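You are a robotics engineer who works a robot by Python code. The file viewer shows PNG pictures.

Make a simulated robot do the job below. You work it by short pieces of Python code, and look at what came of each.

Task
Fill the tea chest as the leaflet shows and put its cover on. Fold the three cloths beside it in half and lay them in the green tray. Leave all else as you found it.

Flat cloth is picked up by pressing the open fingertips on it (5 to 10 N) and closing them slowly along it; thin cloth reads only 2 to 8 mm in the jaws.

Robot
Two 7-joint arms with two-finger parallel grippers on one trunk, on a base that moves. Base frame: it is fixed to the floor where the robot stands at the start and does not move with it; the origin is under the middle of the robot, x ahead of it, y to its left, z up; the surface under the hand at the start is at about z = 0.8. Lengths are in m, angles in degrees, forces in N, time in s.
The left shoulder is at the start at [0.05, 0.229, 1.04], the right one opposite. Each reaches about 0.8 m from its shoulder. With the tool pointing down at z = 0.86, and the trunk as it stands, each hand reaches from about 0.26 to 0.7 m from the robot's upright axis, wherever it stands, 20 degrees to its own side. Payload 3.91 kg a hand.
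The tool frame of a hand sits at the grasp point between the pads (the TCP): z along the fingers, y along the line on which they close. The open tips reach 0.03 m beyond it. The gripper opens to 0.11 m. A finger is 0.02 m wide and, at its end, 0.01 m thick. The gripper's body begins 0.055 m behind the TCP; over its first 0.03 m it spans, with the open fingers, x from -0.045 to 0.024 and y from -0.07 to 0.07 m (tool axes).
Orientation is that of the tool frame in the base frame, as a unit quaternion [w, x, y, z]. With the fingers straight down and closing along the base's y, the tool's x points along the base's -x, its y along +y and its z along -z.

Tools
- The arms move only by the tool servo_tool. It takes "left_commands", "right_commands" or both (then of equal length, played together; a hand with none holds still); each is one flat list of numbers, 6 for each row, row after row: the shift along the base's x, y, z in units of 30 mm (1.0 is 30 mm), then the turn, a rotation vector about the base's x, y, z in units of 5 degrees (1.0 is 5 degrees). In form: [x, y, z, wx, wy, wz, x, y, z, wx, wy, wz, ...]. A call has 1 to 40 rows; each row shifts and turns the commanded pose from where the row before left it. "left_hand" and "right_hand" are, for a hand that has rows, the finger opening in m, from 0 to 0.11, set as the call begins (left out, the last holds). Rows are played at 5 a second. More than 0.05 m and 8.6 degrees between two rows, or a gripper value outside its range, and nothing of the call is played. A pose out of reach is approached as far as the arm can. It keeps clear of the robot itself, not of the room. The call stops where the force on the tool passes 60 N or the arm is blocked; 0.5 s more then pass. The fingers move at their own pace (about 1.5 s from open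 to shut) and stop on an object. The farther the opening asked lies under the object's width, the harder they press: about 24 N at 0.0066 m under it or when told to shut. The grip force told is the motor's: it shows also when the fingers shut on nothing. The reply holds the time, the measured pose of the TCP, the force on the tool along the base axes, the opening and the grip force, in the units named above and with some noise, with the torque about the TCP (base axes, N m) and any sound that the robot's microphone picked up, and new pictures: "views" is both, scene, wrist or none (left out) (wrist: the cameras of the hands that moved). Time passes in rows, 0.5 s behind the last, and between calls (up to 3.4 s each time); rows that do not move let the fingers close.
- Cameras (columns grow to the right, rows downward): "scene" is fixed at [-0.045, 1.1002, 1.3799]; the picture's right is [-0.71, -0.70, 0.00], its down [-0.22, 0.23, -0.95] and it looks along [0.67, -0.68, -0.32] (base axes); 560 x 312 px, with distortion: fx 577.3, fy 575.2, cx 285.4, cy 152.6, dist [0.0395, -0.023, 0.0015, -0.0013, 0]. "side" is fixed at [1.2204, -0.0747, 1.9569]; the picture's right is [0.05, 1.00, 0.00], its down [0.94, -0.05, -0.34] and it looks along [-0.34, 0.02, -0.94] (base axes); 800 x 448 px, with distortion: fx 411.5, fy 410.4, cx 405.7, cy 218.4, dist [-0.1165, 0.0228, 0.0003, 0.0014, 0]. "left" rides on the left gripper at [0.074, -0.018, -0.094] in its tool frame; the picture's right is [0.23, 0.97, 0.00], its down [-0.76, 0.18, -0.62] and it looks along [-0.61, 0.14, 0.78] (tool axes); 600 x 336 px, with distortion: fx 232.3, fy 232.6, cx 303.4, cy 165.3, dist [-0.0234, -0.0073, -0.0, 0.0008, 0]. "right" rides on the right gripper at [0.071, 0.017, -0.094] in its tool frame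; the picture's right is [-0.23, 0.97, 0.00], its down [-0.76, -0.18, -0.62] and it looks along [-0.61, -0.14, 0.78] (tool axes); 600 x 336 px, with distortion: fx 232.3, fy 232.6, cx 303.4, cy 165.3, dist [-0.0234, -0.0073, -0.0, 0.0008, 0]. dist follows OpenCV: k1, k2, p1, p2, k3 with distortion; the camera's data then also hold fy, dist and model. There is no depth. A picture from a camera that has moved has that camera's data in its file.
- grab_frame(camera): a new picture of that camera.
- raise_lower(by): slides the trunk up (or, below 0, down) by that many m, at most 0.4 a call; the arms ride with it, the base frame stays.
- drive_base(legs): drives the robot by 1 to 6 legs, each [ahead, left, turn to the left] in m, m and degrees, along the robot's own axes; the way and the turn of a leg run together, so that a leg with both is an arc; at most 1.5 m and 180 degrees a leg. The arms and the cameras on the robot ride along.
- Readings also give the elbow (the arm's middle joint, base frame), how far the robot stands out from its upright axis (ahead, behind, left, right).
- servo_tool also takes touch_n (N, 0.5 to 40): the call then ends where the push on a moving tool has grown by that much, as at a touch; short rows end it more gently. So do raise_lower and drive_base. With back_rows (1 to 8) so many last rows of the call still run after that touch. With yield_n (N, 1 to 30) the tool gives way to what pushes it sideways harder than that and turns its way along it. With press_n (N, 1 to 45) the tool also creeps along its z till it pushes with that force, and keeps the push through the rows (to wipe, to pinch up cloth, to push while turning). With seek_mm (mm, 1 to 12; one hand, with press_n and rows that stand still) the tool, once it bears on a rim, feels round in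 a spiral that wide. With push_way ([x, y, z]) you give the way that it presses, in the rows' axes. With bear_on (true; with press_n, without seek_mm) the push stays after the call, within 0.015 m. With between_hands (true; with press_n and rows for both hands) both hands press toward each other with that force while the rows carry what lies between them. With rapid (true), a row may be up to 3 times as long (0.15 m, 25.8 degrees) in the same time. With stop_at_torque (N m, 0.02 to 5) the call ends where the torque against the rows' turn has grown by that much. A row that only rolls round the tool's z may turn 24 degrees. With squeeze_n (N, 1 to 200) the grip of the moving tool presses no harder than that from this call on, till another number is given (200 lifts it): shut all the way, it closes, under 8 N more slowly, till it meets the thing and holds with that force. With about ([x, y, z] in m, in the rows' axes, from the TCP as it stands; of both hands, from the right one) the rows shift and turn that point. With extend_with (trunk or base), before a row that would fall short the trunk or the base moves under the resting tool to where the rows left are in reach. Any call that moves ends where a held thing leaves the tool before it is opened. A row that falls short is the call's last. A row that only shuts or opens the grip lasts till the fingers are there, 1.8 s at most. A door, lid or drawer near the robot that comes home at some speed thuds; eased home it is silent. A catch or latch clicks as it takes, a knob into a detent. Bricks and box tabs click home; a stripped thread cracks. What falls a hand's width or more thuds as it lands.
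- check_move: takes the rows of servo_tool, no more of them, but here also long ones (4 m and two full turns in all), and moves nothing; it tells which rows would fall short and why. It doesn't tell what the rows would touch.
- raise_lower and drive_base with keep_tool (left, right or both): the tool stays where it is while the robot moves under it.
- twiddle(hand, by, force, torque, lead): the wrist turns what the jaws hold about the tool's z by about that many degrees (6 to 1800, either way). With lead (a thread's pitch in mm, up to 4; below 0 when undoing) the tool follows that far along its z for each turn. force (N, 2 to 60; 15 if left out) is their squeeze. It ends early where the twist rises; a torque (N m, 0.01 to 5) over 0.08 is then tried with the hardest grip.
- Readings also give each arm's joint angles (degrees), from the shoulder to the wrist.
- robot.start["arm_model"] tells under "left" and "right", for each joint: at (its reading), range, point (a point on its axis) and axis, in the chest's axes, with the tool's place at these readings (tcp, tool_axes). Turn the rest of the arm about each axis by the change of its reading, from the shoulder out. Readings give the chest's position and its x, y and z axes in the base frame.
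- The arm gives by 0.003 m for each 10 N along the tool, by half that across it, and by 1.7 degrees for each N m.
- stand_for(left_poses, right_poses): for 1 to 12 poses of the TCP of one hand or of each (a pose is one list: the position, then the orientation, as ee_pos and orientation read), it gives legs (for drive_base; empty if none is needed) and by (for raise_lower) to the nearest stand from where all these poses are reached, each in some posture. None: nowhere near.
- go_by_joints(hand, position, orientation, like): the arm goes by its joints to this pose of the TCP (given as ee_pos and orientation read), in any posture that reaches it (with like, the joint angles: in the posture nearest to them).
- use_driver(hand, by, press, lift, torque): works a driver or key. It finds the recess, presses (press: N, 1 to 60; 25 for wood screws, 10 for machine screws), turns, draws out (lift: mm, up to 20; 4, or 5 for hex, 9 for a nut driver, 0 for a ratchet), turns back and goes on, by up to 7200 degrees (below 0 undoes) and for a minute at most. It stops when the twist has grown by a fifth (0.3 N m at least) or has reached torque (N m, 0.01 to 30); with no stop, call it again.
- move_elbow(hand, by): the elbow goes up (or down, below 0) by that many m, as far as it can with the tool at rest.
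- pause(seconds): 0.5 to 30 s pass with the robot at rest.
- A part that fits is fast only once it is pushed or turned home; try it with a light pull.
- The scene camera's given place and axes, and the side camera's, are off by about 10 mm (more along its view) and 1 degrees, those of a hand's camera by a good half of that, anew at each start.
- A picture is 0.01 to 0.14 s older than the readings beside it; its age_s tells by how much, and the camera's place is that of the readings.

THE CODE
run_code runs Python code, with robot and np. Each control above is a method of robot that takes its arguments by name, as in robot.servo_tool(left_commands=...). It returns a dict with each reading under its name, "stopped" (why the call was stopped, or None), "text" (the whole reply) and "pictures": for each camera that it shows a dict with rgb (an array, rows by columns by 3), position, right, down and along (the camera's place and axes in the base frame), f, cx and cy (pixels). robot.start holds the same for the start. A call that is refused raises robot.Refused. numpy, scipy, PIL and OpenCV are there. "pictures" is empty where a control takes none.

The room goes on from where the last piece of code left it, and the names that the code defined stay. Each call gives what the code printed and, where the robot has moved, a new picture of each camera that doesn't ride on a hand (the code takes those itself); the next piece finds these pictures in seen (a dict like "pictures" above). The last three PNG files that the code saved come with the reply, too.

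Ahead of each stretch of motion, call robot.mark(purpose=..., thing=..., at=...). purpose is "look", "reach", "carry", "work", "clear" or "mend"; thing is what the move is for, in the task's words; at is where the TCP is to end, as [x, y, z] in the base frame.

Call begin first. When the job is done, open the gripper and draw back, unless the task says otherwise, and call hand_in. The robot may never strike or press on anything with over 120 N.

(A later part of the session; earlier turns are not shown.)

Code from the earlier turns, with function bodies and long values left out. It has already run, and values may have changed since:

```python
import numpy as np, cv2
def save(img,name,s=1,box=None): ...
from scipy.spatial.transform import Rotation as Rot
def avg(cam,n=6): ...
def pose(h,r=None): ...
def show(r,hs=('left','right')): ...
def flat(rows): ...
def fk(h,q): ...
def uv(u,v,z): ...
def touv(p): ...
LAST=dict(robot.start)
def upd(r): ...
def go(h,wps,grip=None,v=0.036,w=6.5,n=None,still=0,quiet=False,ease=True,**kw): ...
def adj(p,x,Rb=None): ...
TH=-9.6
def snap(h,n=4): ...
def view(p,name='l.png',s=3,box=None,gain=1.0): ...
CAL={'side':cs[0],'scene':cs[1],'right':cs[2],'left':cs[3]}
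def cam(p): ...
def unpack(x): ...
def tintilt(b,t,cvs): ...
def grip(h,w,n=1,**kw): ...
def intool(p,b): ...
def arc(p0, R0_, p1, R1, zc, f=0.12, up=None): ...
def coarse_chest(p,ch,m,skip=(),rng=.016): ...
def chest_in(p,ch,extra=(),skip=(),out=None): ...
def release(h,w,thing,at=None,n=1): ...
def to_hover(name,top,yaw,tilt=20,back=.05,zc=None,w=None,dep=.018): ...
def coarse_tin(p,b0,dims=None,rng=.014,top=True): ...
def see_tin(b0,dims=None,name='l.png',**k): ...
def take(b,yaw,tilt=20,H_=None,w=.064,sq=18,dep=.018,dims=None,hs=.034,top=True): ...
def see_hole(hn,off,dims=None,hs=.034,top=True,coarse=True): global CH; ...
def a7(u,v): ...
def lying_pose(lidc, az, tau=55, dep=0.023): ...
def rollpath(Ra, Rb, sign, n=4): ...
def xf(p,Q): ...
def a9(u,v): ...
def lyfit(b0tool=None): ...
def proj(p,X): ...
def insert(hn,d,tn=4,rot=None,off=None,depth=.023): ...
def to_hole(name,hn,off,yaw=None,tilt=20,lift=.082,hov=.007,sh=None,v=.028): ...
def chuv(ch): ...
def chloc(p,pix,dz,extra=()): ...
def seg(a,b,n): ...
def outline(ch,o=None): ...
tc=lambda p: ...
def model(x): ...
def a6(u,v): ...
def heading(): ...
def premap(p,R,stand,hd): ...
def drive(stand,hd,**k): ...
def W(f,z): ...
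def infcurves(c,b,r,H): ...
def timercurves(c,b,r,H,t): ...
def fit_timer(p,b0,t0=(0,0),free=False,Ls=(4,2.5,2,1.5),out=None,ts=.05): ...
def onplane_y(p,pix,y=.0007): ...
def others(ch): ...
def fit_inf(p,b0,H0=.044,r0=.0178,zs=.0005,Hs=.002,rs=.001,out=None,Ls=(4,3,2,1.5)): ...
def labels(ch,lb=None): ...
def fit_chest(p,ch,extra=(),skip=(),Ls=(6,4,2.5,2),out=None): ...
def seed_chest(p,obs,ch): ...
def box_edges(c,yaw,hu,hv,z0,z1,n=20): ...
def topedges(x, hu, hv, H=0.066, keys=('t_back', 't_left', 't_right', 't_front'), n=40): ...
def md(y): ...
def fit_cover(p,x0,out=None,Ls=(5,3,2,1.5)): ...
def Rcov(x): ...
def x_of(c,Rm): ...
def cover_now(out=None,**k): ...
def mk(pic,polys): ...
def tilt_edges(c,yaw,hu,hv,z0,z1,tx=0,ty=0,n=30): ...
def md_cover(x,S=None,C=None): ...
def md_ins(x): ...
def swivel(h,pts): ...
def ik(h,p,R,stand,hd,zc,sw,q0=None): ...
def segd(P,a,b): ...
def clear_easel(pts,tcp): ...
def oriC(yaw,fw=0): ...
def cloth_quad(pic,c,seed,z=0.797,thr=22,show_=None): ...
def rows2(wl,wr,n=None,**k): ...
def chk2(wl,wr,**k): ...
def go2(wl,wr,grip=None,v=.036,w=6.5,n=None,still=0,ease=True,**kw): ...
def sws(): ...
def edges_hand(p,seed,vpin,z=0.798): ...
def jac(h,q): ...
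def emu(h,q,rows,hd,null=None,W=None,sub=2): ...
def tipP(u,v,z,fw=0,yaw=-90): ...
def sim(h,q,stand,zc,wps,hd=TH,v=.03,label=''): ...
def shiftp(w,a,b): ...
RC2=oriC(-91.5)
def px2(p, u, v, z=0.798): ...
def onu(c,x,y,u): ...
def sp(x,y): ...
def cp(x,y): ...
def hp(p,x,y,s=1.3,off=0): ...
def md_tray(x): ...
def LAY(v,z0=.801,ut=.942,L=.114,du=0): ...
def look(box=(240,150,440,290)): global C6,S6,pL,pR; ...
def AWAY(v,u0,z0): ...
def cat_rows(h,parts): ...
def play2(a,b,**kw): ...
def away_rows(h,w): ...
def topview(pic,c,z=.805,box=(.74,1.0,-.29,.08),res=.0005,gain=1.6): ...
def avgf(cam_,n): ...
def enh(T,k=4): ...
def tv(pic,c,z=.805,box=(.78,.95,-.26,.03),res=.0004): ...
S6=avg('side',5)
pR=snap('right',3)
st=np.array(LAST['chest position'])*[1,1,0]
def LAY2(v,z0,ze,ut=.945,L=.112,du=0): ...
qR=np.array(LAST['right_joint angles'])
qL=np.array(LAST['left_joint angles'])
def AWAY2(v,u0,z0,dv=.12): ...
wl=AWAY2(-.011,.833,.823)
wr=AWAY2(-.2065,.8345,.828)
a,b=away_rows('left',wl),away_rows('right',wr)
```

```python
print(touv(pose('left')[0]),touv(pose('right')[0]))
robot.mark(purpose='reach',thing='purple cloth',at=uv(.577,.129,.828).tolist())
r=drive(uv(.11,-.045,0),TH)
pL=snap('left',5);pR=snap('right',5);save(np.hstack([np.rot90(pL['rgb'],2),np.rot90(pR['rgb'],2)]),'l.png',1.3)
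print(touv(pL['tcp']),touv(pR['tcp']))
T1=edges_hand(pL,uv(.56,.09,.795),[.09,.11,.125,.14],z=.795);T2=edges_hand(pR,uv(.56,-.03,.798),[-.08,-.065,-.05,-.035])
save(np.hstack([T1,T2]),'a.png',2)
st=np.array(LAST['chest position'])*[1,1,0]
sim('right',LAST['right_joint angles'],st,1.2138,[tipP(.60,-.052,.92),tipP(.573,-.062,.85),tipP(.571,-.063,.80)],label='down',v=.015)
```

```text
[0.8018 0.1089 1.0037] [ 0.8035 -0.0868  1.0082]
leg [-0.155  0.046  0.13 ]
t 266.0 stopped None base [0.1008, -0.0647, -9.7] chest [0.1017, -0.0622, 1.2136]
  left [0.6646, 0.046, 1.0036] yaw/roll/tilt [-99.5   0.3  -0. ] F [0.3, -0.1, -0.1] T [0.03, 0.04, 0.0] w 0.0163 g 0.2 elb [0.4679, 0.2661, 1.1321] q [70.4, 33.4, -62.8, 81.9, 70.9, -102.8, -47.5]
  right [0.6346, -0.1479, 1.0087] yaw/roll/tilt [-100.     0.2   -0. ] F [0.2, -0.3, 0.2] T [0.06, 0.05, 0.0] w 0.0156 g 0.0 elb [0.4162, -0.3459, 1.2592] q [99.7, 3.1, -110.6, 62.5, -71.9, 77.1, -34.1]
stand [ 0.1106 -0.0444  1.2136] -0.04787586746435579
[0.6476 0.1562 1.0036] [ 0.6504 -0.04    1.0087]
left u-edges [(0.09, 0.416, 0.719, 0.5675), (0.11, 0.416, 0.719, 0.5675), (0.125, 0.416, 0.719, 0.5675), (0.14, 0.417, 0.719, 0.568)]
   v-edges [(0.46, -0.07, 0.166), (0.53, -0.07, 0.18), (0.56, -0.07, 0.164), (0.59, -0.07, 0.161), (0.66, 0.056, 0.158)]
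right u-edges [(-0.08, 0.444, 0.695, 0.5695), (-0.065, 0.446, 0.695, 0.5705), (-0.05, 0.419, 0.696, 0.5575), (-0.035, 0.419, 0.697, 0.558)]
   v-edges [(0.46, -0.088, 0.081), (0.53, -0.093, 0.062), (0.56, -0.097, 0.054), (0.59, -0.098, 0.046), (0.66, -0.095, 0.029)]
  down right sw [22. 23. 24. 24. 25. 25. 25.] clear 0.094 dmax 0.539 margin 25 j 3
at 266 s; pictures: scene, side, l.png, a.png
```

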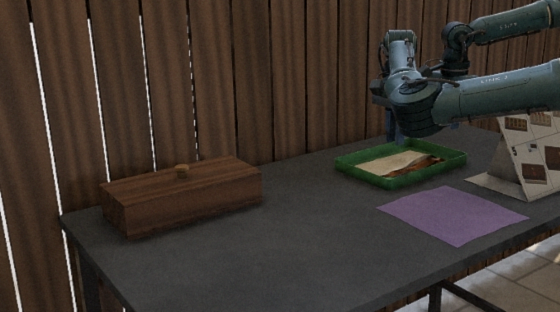

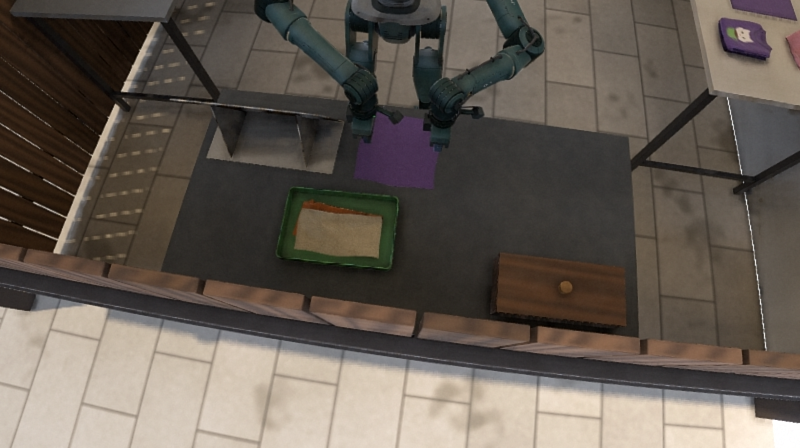

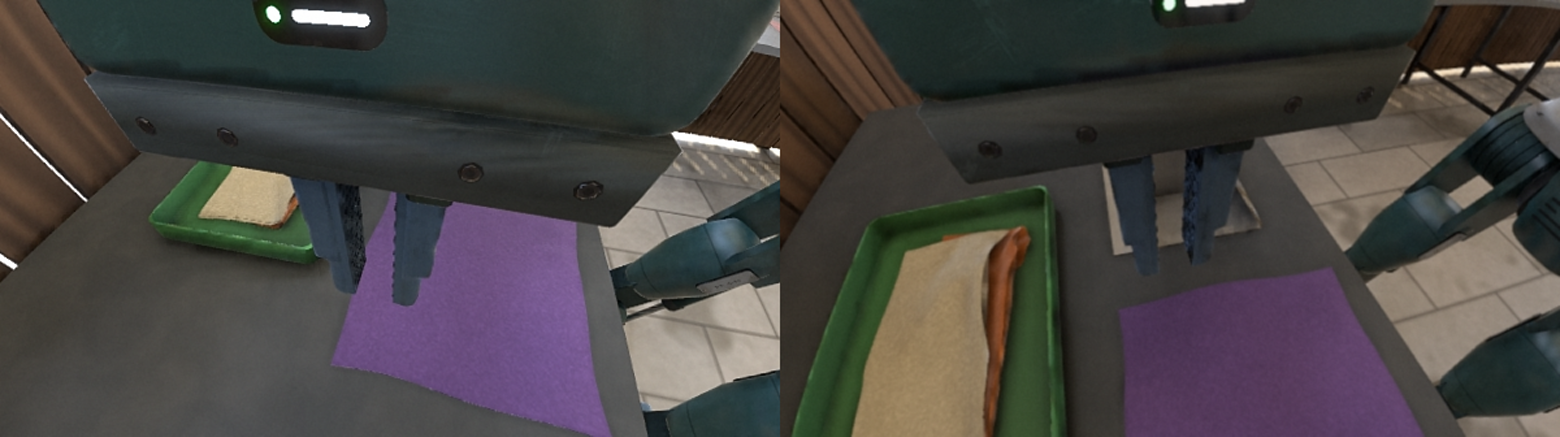

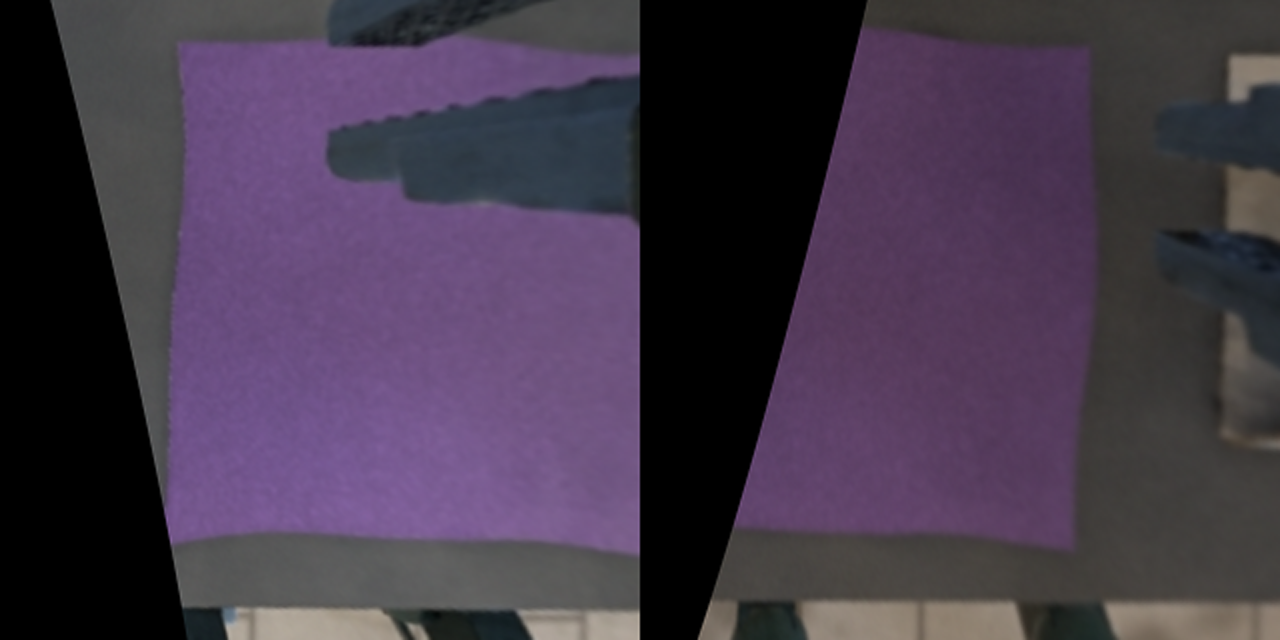

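```python
wl=[(uv(.605,.142,.95),RC2),(uv(.578,.131,.88),RC2),(uv(.575,.130,.834),RC2)]
wr=[(uv(.603,-.052,.953),RC2),(uv(.574,-.063,.883),RC2),(uv(.571,-.064,.837),RC2)]
chk2(wl,wr,v=.026)
r=go2(wl,wr,v=.026,grip=.04)
pL=snap('left',4);pR=snap('right',4)
print(touv(pL['tcp']),touv(pR['tcp']))
view(pL,'l.png',2);view(pR,'r.png',2)
C6=avg('scene',5);save(np.clip(C6['rgb']*1.5,0,255).astype(np.uint8),'c.png',5,(340,50,560,260))
```

```text
10 every row is in reach
t 268.5 stopped None base [0.1004, -0.0645, -9.8] chest [0.1017, -0.0622, 1.2136]
  left [0.5885, 0.0323, 0.8337] yaw/roll/tilt [-101.    -0.    -0.2] F [0.3, 0.0, -0.2] T [0.0, 0.03, -0.01] w 0.0405 g 0.0 elb [0.424, 0.282, 1.0539] q [51.2, 35.3, -69.6, 90.3, 59.0, -86.4, -41.1]
  right [0.5518, -0.1582, 0.8365] yaw/roll/tilt [-101.    -0.2   -0.1] F [0.2, -0.4, 0.1] T [0.07, 0.03, 0.02] w 0.0405 g 0.1 elb [0.412, -0.3739, 1.1829] q [86.3, 8.0, -121.1, 78.7, -87.0, 58.1, -17.9]
  > left joints allow a turn about the tool's z of: [130.0, -260.0]
  > right joints allow a turn about the tool's z of: [190.0, -150.0]
  swivel [-19.8, 23.5]
[0.5749 0.13   0.8337] [ 0.5705 -0.064   0.8365]
at 269 s; pictures: scene, side, l.png, r.png, c.png
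```

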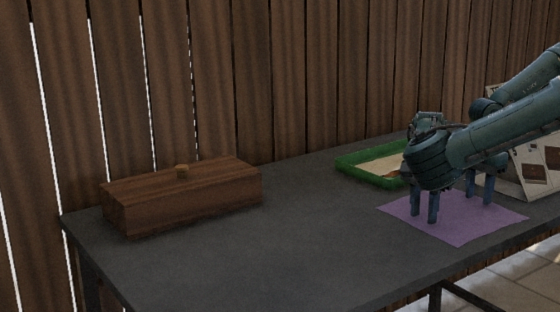

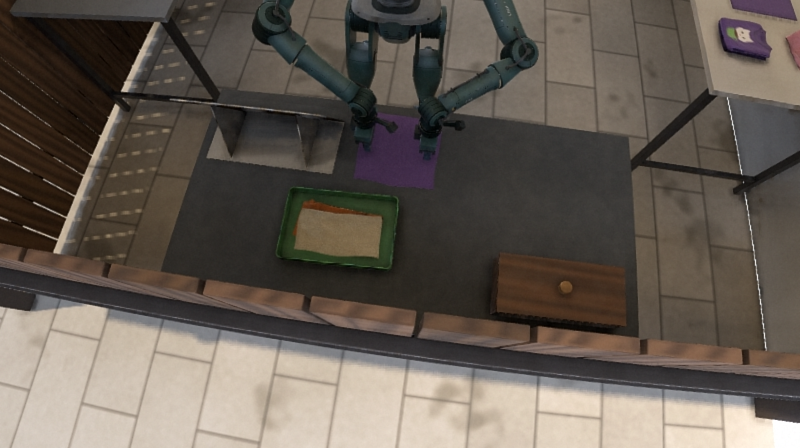

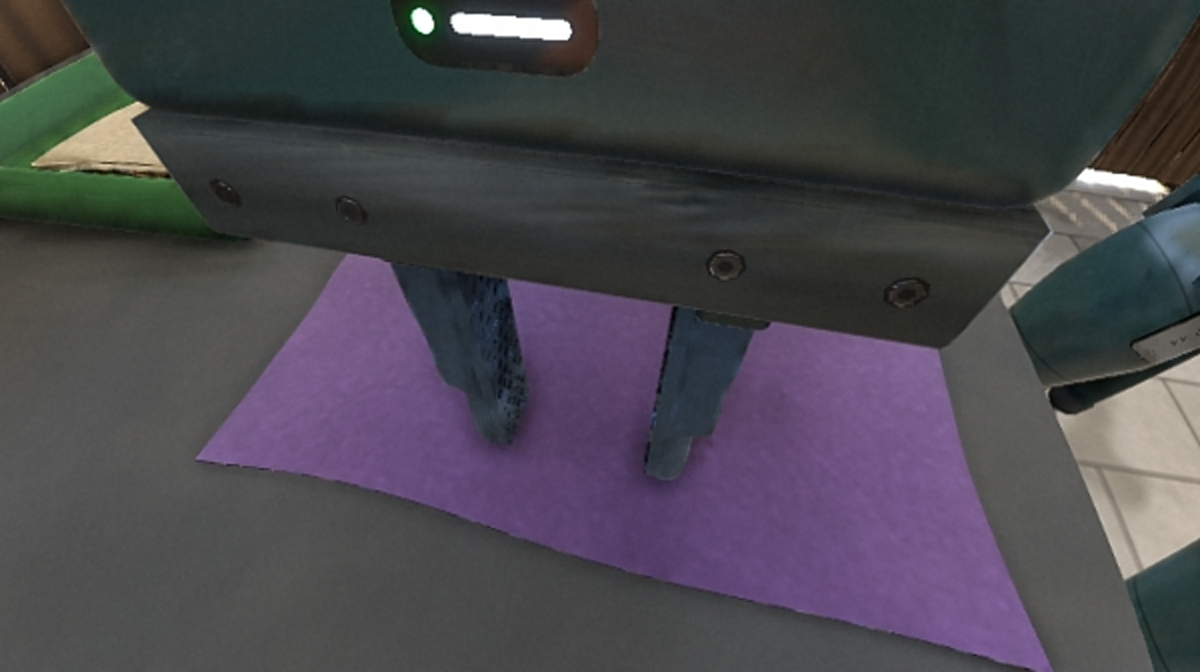

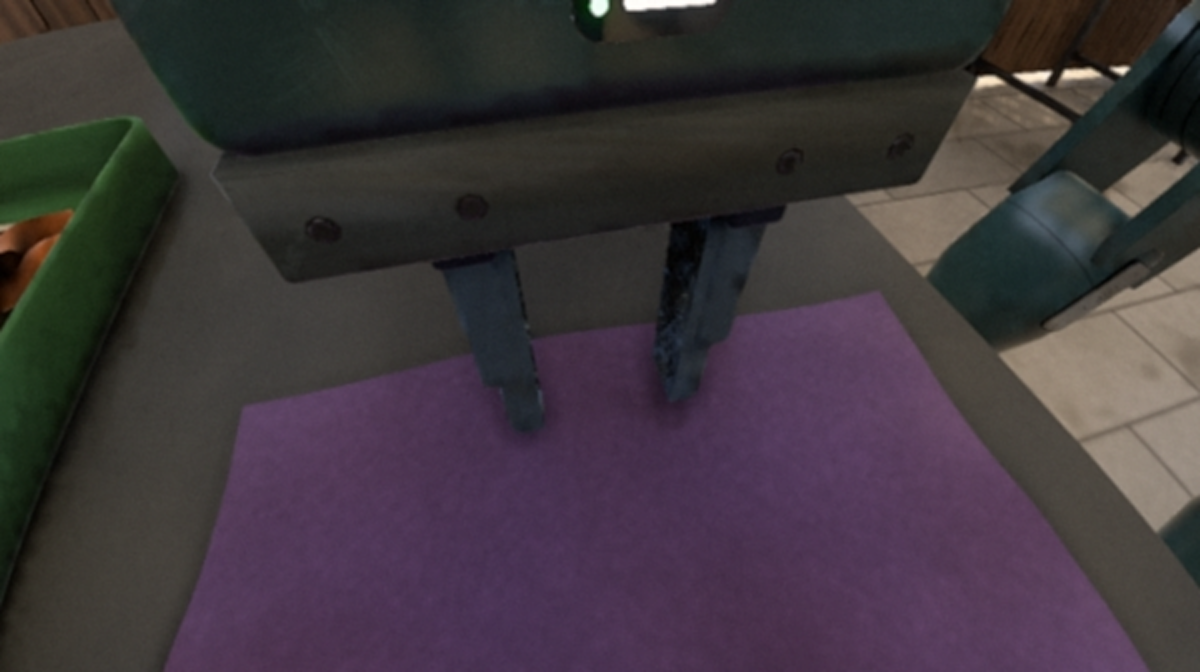

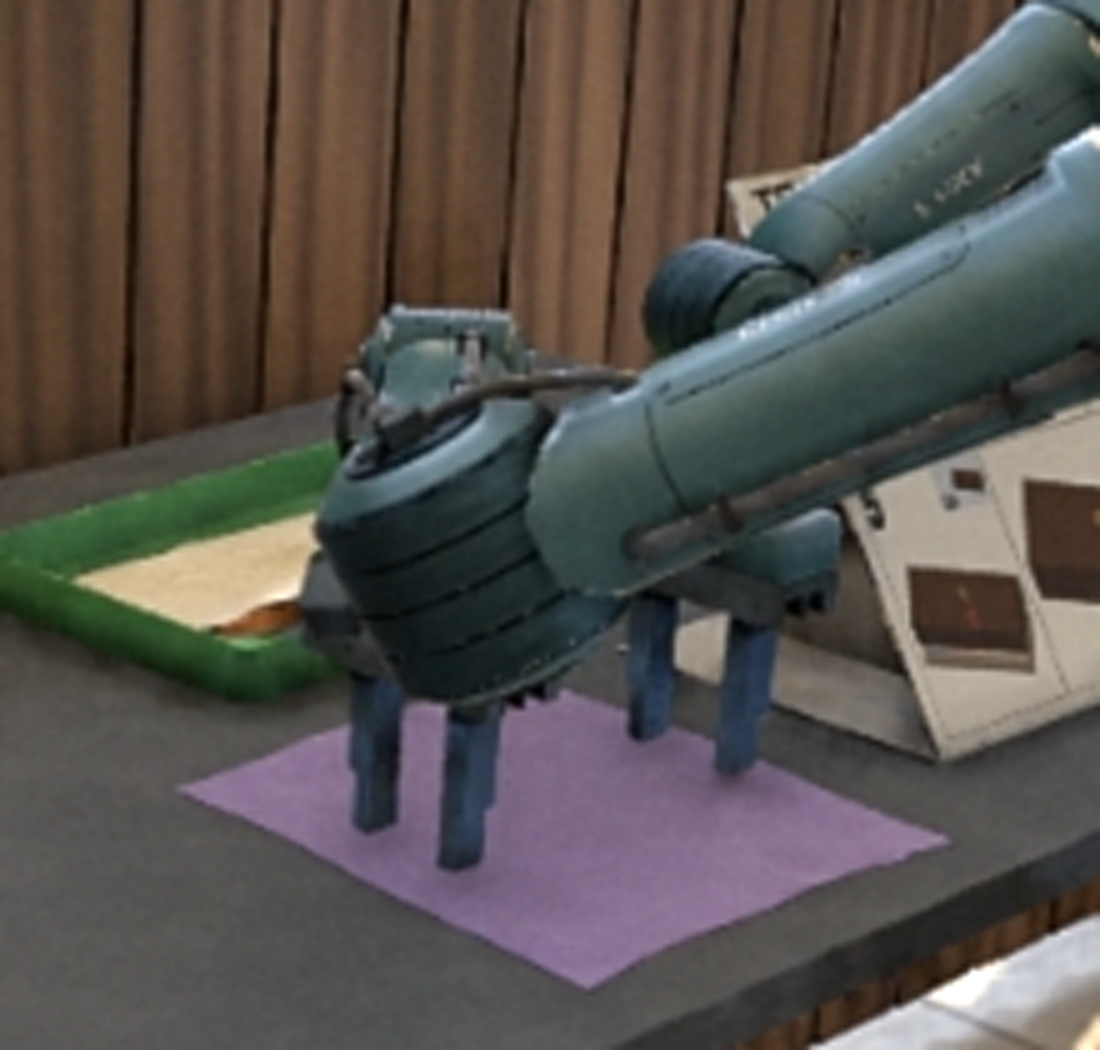

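```python
robot.mark(purpose='work',thing='purple cloth (fold in half)',at=uv(.575,.130,.828).tolist())
r=upd(robot.servo_tool(left_commands=[0.]*6*7,right_commands=[0.]*6*7,press_n=7));show(r)
if min(r['left_force'][2],r['right_force'][2])>4:
    r=upd(robot.servo_tool(left_commands=[0.]*6*3,right_commands=[0.]*6*3,press_n=7,left_hand=0.0,right_hand=0.0,squeeze_n=7.5));show(r)
pL=snap('left',3);pR=snap('right',3);view(pL,'l.png',2);view(pR,'r.png',2)
```

```text
t 270.1 stopped None base [0.1004, -0.0645, -9.8] chest [0.1005, -0.0623, 1.2136]
  left [0.5886, 0.0323, 0.8269] yaw/roll/tilt [-101.    -0.1   -0.2] F [0.0, 1.0, 5.4] T [0.08, 0.1, 0.0] w 0.0405 g 0.2 elb [0.423, 0.2791, 1.051] q [50.7, 34.8, -69.8, 89.0, 58.6, -85.7, -41.6]
  right [0.5516, -0.158, 0.8301] yaw/roll/tilt [-101.    -0.    -0.2] F [-1.5, -1.1, 8.0] T [-0.05, 0.01, 0.0] w 0.0405 g 0.1 elb [0.4121, -0.372, 1.179] q [85.5, 7.6, -121.4, 77.8, -87.5, 57.7, -17.9]
  > left joints allow a turn about the tool's z of: [130.0, -260.0]
  > right joints allow a turn about the tool's z of: [190.0, -150.0]
t 274.6 stopped None base [0.1003, -0.0645, -9.8] chest [0.1003, -0.0622, 1.2137]
  left [0.5884, 0.0314, 0.8268] yaw/roll/tilt [-101.4    0.    -0.4] F [-0.7, 1.1, 6.5] T [0.07, 0.07, 0.01] w 0.0 g 19.2 elb [0.423, 0.2791, 1.051] q [50.7, 34.7, -69.9, 89.1, 58.4, -85.6, -41.8]
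  right [0.552, -0.1575, 0.8301] yaw/roll/tilt [-101.2    0.2   -0. ] F [-0.5, -0.6, 7.3] T [-0.02, 0.08, 0.01] w 0.0025 g 12.0 elb [0.4118, -0.371, 1.179] q [85.4, 7.4, -121.4, 77.7, -87.7, 57.7, -17.5]
  > left joints allow a turn about the tool's z of: [130.0, -260.0]
  > right joints allow a turn about the tool's z of: [190.0, -150.0]
at 275 s; pictures: scene, side, l.png, r.png
```

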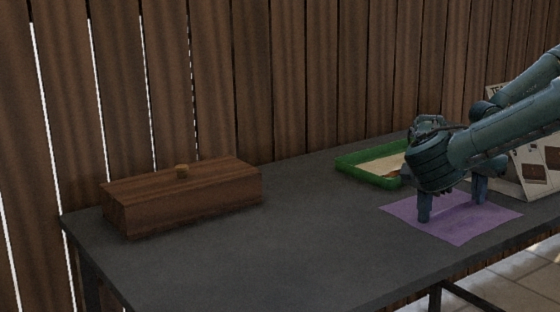

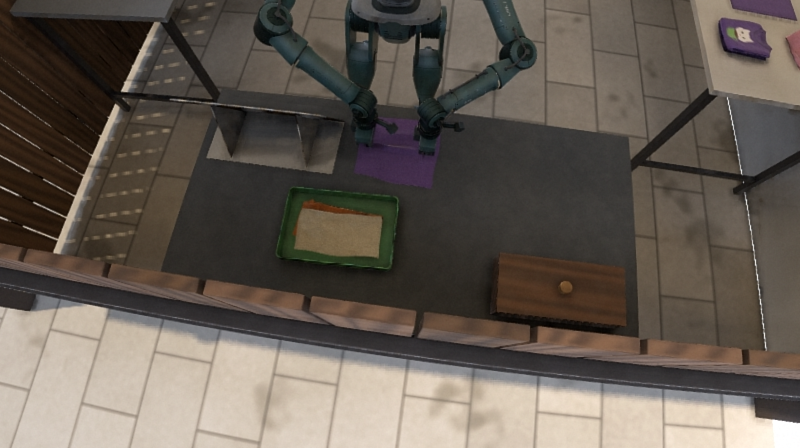

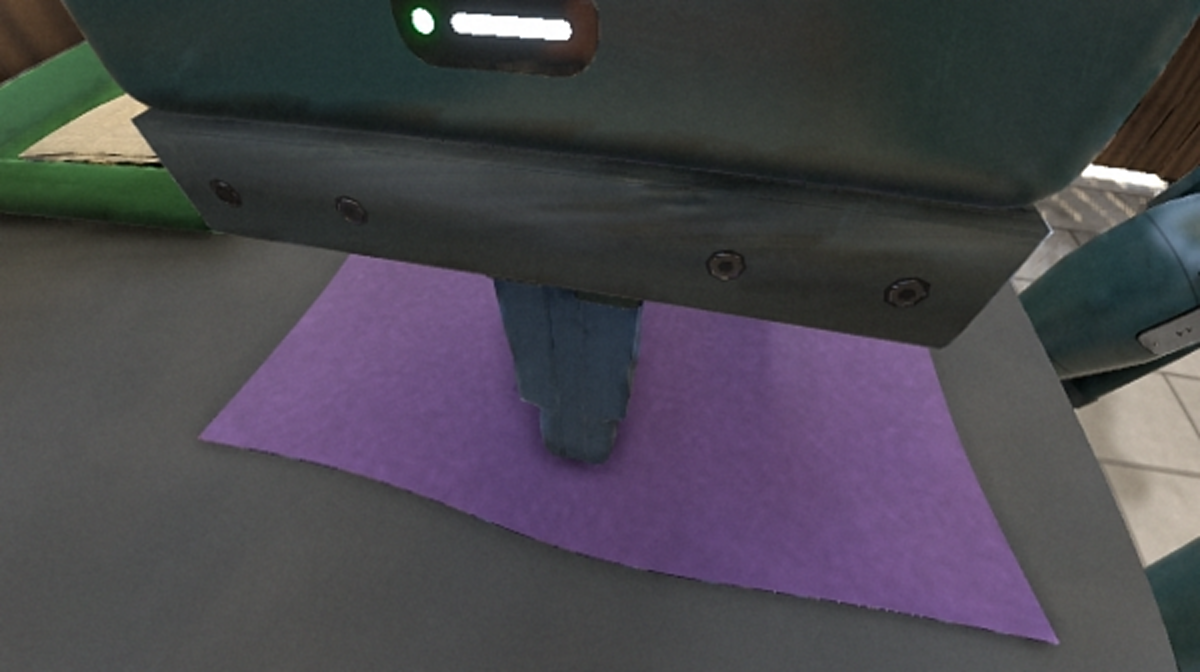

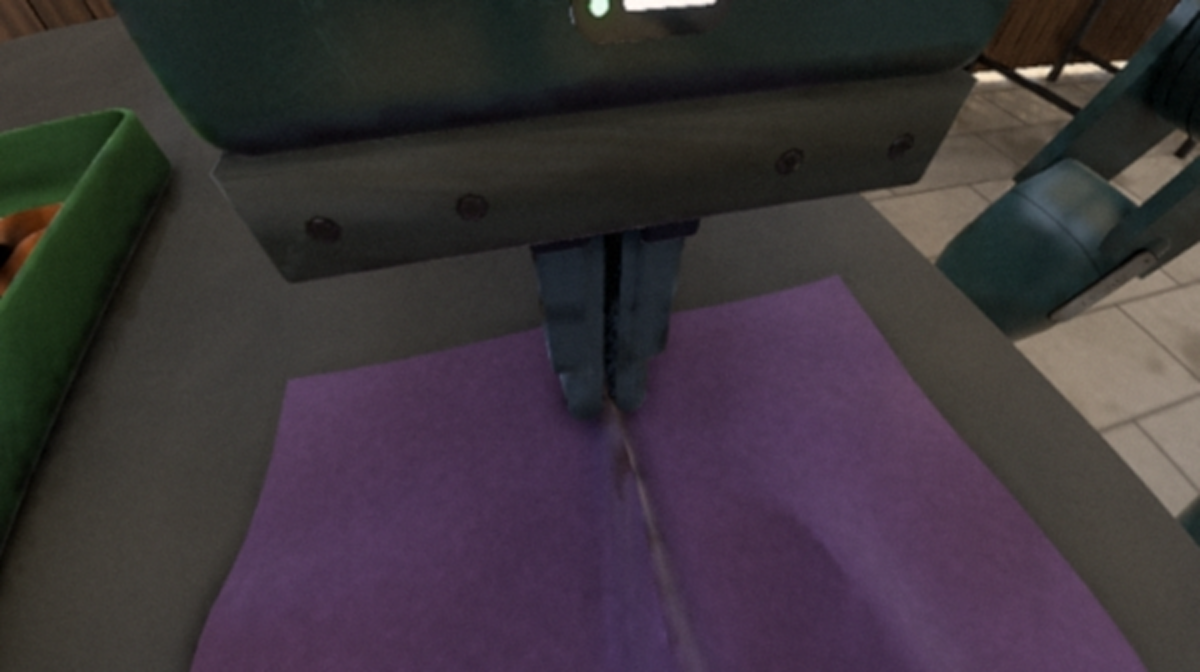

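```python
print('L',px2(pL,199,438,.796),px2(pL,1059,643,.796),px2(pL,570,551,.796),touv(pL['tcp']))
print('R',px2(pR,288,381,.799),px2(pR,838,276,.799),touv(pR['tcp']))
S6=avg('side',6);C6=avg('scene',6)
save(np.clip(S6['rgb']*1.8,0,255).astype(np.uint8),'b.png',9,(340,100,460,200));save(np.clip(C6['rgb']*1.6,0,255).astype(np.uint8),'c.png',7,(370,170,540,255))
save(topview(pL,cam(pL),z=.796,box=(.43,.72,.02,.19),gain=1.5),'a.png',1.5)
```

```text
L [0.6934 0.1549 0.796 ] [0.449 0.164 0.796] [0.5711 0.1639 0.796 ] [0.5749 0.1291 0.8268]
R [ 0.6768 -0.0964  0.799 ] [ 0.4625 -0.0916  0.799 ] [ 0.5705 -0.0632  0.8301]
Traceback (most recent call last):
  File "code121", line 5, in <module>
    save(topview(pL,cam(pL),z=.796,box=(.43,.72,.02,.19),gain=1.5),'a.png',1.5)
         ~~~~~~~^^^^^^^^^^^^^^^^^^^^^^^^^^^^^^^^^^^^^^^^^^^^^^^^^^
  File "code107", line 6, in topview
    for v_ in np.arange(-.25,.08,.05): j=int((box[3]-v_)/res);T[:12,j]=255;cv2.putText(T,'%.2f'%v_,(j-15,24),0,.4,(255,255,255))
                                                              ~^^^^^^^
IndexError: index 880 is out of bounds for axis 1 with size 340
at 275 s; pictures: b.png, c.png
```

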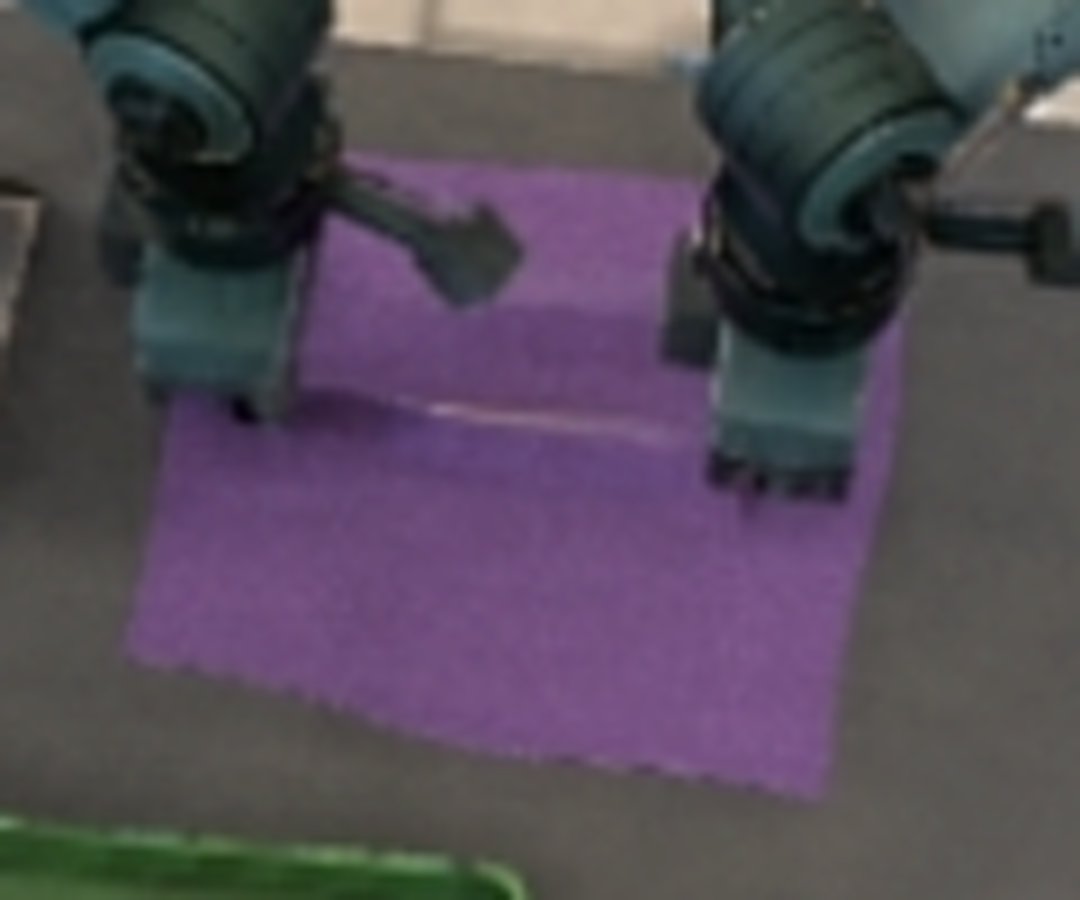

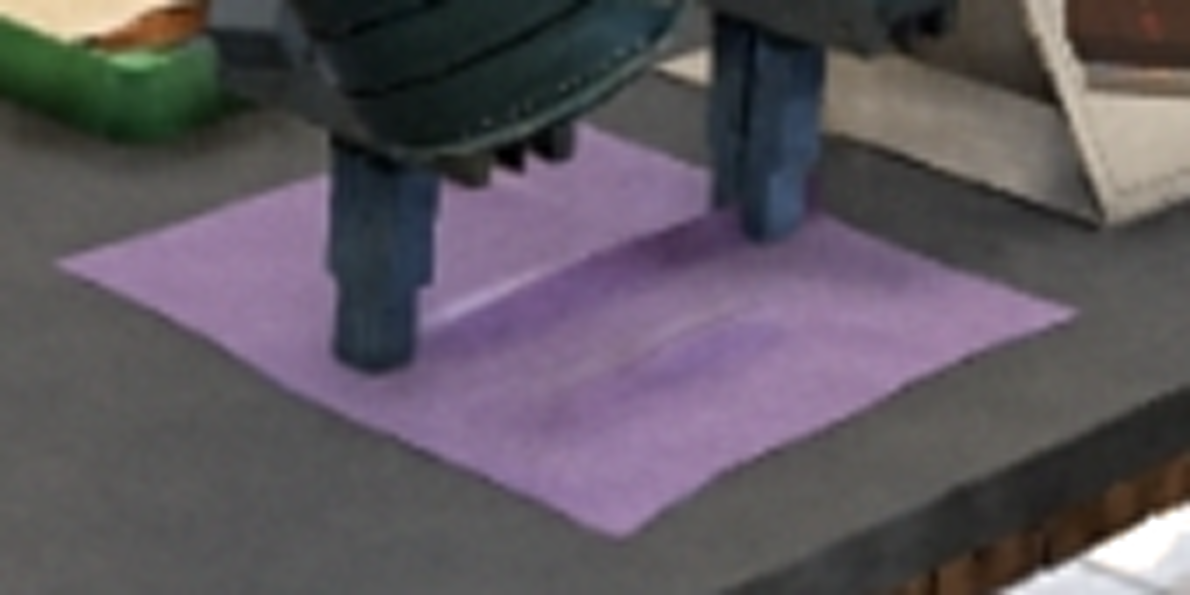

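```python
p0,Rl_=pose('left')
robot.mark(purpose='mend',thing='purple cloth',at=uv(.575,.129,.827).tolist())
r=go('left',[(p0+[0,0,.016],Rl_)],n=2,ease=False,quiet=True)
r=upd(robot.servo_tool(left_commands=[0.]*6*3+[0,0,-.009/.03,0,0,0],left_hand=.044));show(r,('left',))
pL=snap('left',3);view(pL,'l.png',2);print(touv(pL['tcp']))
C6=avg('scene',6);save(np.clip(C6['rgb']*1.6,0,255).astype(np.uint8),'c.png',7,(370,170,540,255))
```

```text
t 277.9 stopped None base [0.1004, -0.0645, -9.8] chest [0.1017, -0.0623, 1.2136]
  left [0.5885, 0.0315, 0.8305] yaw/roll/tilt [-101.4   -0.    -0.3] F [0.4, 0.1, -0.3] T [-0.01, 0.05, -0.01] w 0.0445 g 0.0 elb [0.4229, 0.28, 1.052] q [50.9, 35.0, -69.6, 89.7, 58.7, -86.2, -41.7]
  > left joints allow a turn about the tool's z of: [130.0, -260.0]
[0.575  0.1292 0.8305]
at 278 s; pictures: scene, side, l.png, c.png
```

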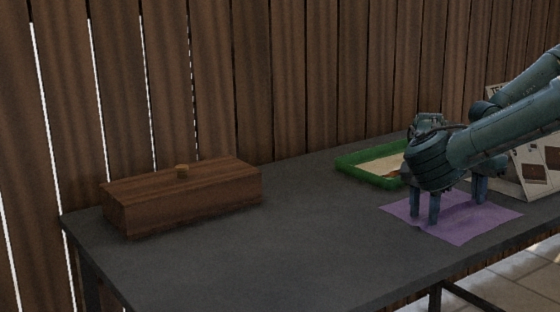

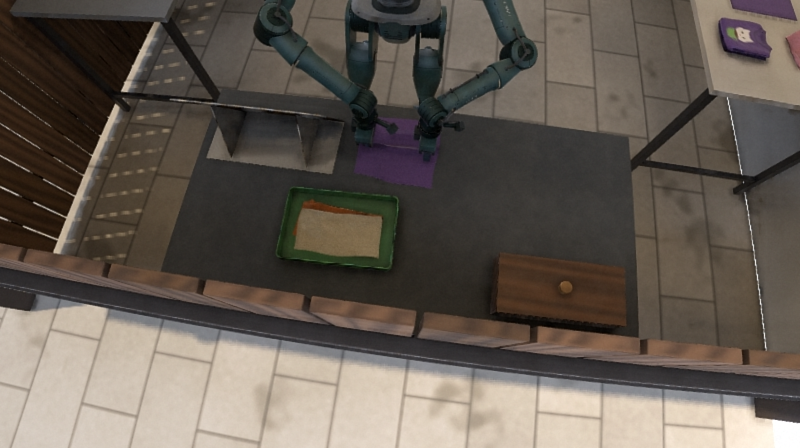

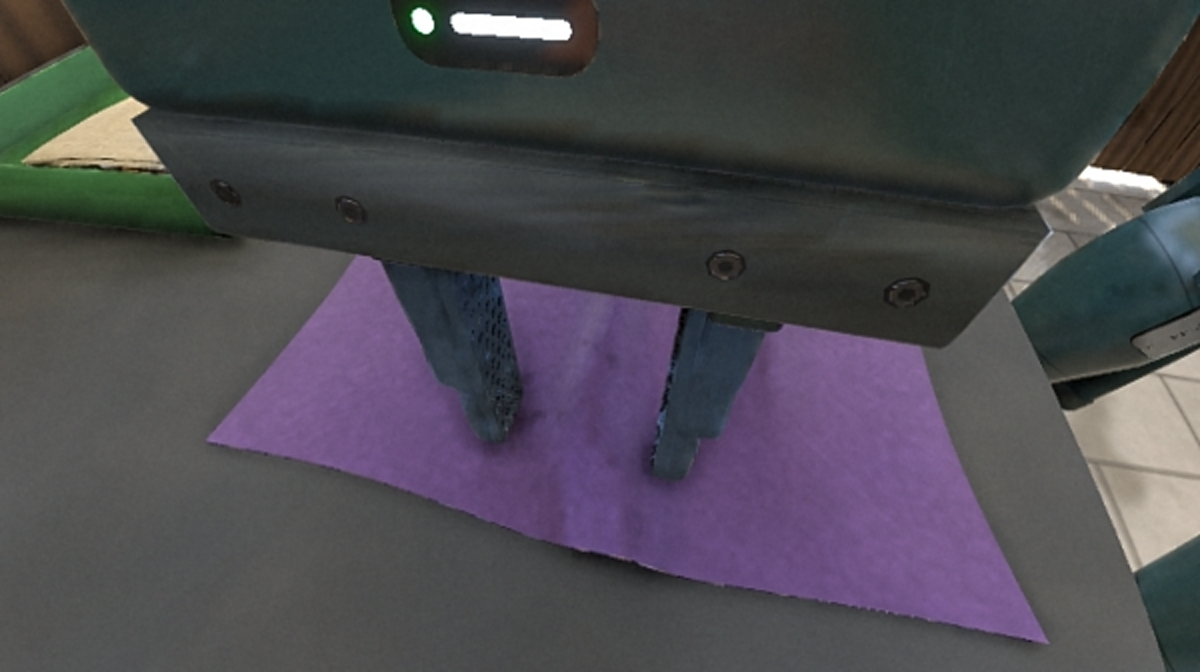

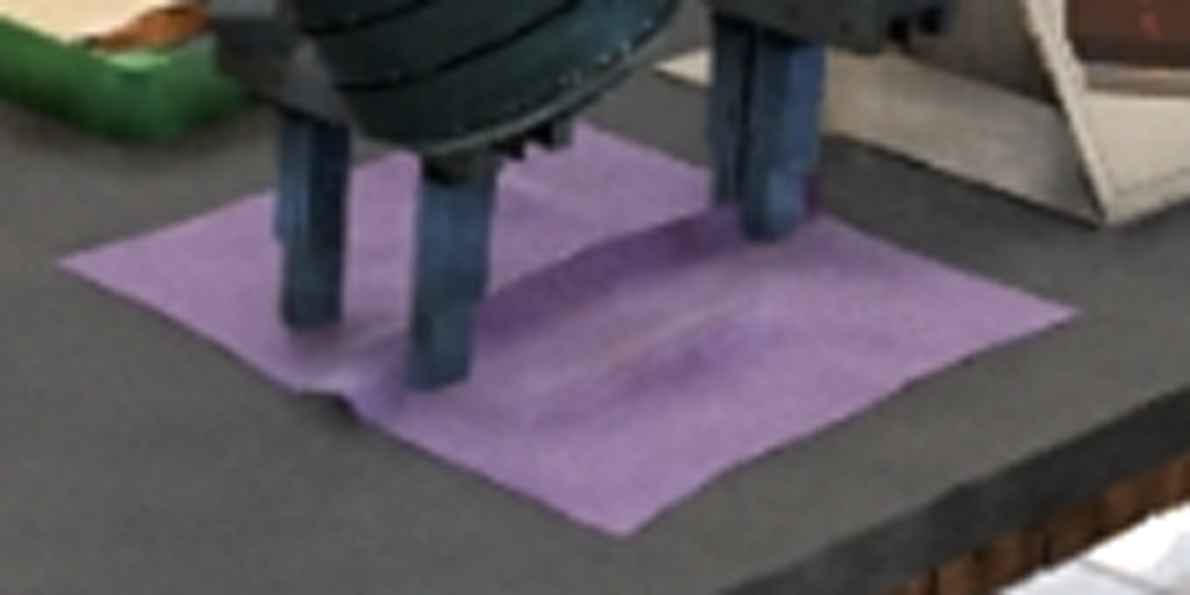

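```python
r=upd(robot.servo_tool(left_commands=[0.]*6*5,press_n=8));show(r,('left',))
r=upd(robot.servo_tool(left_commands=[0.]*6*3,press_n=8,left_hand=0.0,squeeze_n=7.5));show(r)
pL=snap('left',3);pR=snap('right',3);view(pL,'l.png',2);view(pR,'r.png',2)
C6=avg('scene',6);save(np.clip(C6['rgb']*1.6,0,255).astype(np.uint8),'c.png',7,(370,170,540,255))
```

```text
t 279.1 stopped None base [0.1003, -0.0645, -9.8] chest [0.1009, -0.0625, 1.2137]
  left [0.5887, 0.0317, 0.8269] yaw/roll/tilt [-101.4   -0.2   -0.3] F [-1.0, 1.6, 8.2] T [0.09, 0.15, 0.0] w 0.0445 g 0.0 elb [0.4231, 0.278, 1.0509] q [50.6, 34.6, -69.7, 88.9, 58.5, -85.9, -42.0]
  > left joints allow a turn about the tool's z of: [130.0, -260.0]
t 284.3 stopped None base [0.1003, -0.0645, -9.8] chest [0.1011, -0.0626, 1.2136]
  left [0.59, 0.0308, 0.827] yaw/roll/tilt [-101.4    0.2   -0.3] F [-0.5, 0.5, 7.3] T [0.06, 0.09, 0.02] w 0.0025 g 7.9 elb [0.4231, 0.2778, 1.0499] q [50.6, 34.6, -69.5, 89.0, 58.2, -85.5, -42.1]
  right [0.5517, -0.1576, 0.8305] yaw/roll/tilt [-101.2    0.2   -0. ] F [0.4, -0.5, 0.5] T [0.07, 0.06, 0.01] w 0.0025 g 12.1 elb [0.4118, -0.371, 1.179] q [85.5, 7.5, -121.4, 77.9, -87.7, 57.8, -17.5]
  > left joints allow a turn about the tool's z of: [130.0, -260.0]
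at 284 s; pictures: scene, side, l.png, r.png, c.png
```

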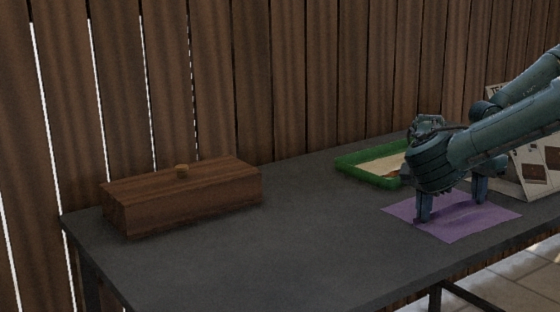

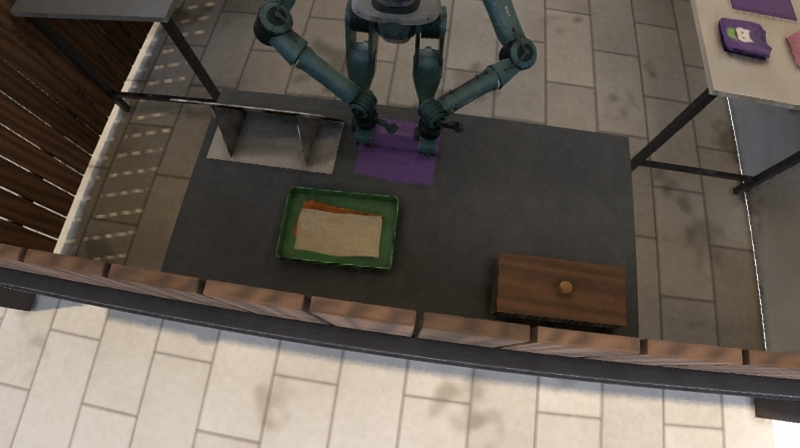

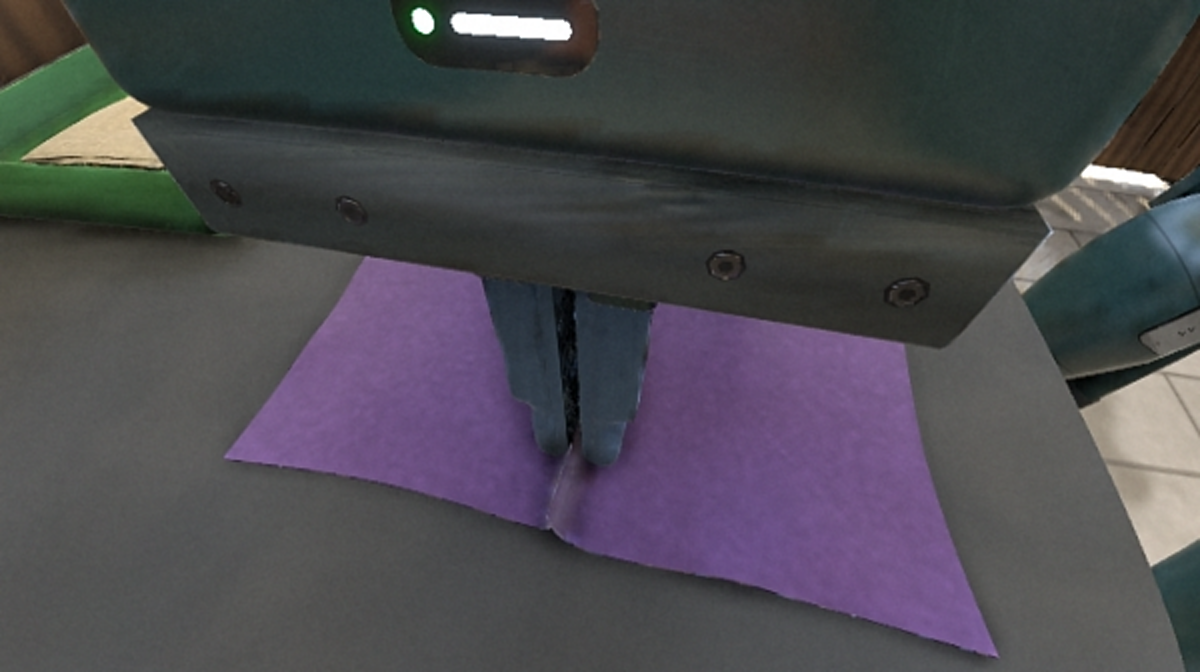

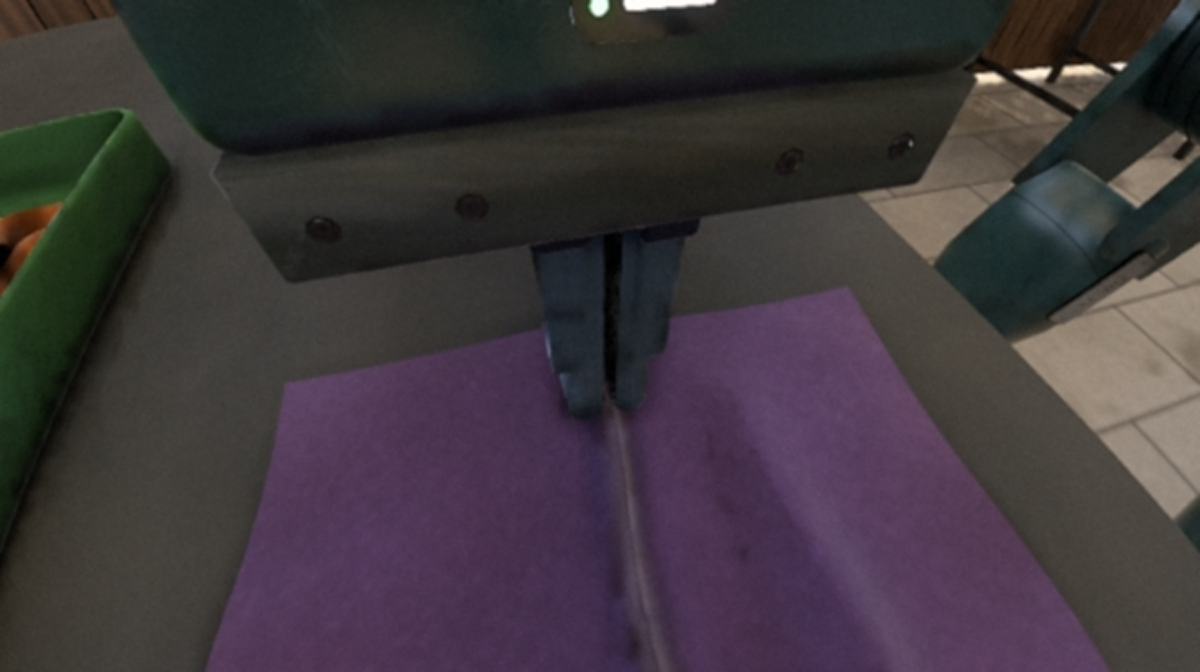

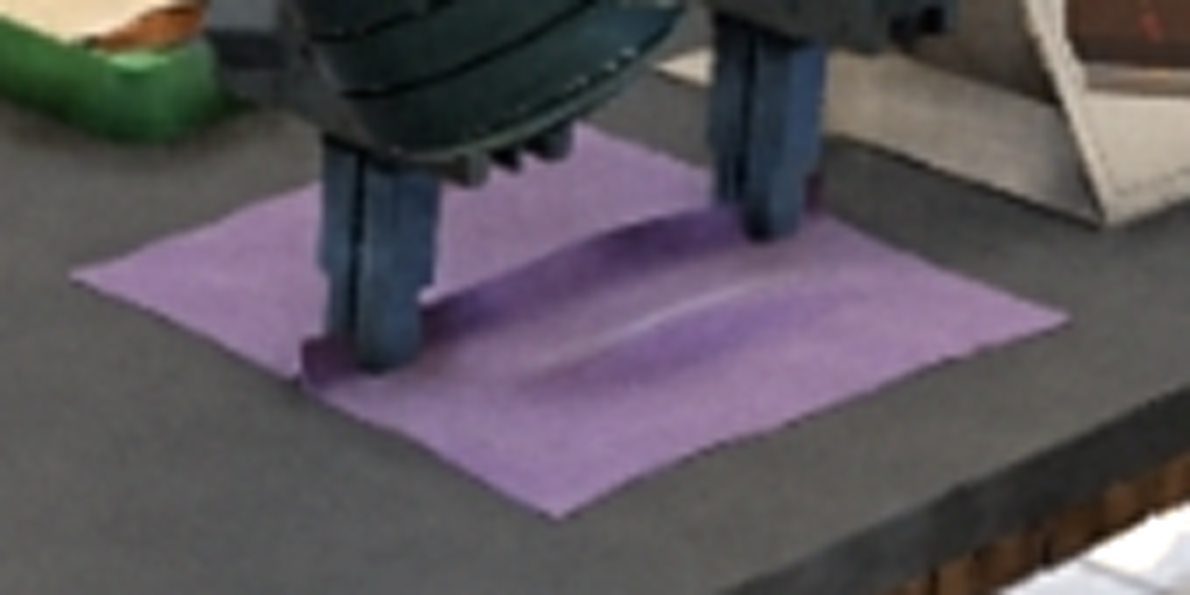

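```python
st=np.array(LAST['chest position'])*[1,1,0]
a_,b_=touv(pose('left')[0]),touv(pose('right')[0]);sp_=np.linalg.norm((a_-b_)[:2]);print(a_,b_,sp_)
wl=[(uv(a_[0],a_[1]+.002,.875),RC2),tipP(.592,-.054+sp_,.935,1,-90.5),tipP(.68,-.054+sp_,.998,9),tipP(.79,-.07+sp_+.0005,1.018,22)]
wr=[(uv(b_[0],b_[1]+.002,.876),RC2),tipP(.59,-.054,.9355,1,-90.5),tipP(.68,-.054,.9985,9),tipP(.79,-.07,1.0185,22)]
sim('right',LAST['right_joint angles'],st,1.2136,wr,label='up',v=.015);sim('left',LAST['left_joint angles'],st,1.2136,wl,label='up',v=.015)
a,b=rows2(wl,wr,v=.024);print(len(a),robot.check_move(left_commands=flat(a),right_commands=flat(b))['text'])
print('spacing',np.round(np.linalg.norm((pose('left')[0]+np.cumsum(a[:,:3],0)*.03)-(pose('right')[0]+np.cumsum(b[:,:3],0)*.03),axis=1),4))
robot.mark(purpose='carry',thing='purple cloth',at=uv(.835,-.01,.865).tolist())
r=play2(a,b)
print(touv(pose('left')[0]),touv(pose('right')[0]))
pL=snap('left',3);pR=snap('right',3);save(np.hstack([np.rot90(pL['rgb'],2),np.rot90(pR['rgb'],2)]),'l.png',1.3)
```

```text
[0.5766 0.1288 0.827 ] [ 0.5703 -0.0634  0.8305] 0.19225360854870838
  up right sw [23. 23. 23. 23. 23. 23. 23.] clear 0.095 dmax 0.584 margin 22 j 2
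  up left sw [-20. -21. -23. -24. -25. -25. -25.] clear 0.292 dmax 0.551 margin 13 j 6
17 every row is in reach
spacing [0.1922 0.1922 0.1922 0.1922 0.1922 0.1922 0.1922 0.1921 0.1921 0.1922
 0.1922 0.1923 0.1924 0.1925 0.1926 0.1927 0.1928]
t 288.2 stopped None base [0.1004, -0.0645, -9.8] chest [0.1018, -0.0627, 1.2132]
  left [0.7871, -0.0086, 1.0414] yaw/roll/tilt [-99.7  21.8  -0.3] F [0.2, 0.4, -0.6] T [-0.08, 0.02, -0.02] w 0.0025 g 7.3 elb [0.492, 0.1919, 1.156] q [77.1, 19.6, -62.0, 59.4, 54.7, -85.3, -56.9]
  right [0.757, -0.1994, 1.0448] yaw/roll/tilt [-99.8  21.8  -0.2] F [0.1, -0.1, 0.0] T [0.04, 0.04, 0.01] w 0.0025 g 11.6 elb [0.42, -0.322, 1.2509] q [98.3, -1.4, -110.6, 41.3, -83.6, 66.5, -46.1]
  > left joints allow a turn about the tool's z of: [120.0, -270.0]
  > right joints allow a turn about the tool's z of: [220.0, -120.0]
  swivel [-26.4, 22.3]
[0.7775 0.1228 1.0414] [ 0.7797 -0.0704  1.0448]
at 289 s; pictures: scene, side, l.png
```

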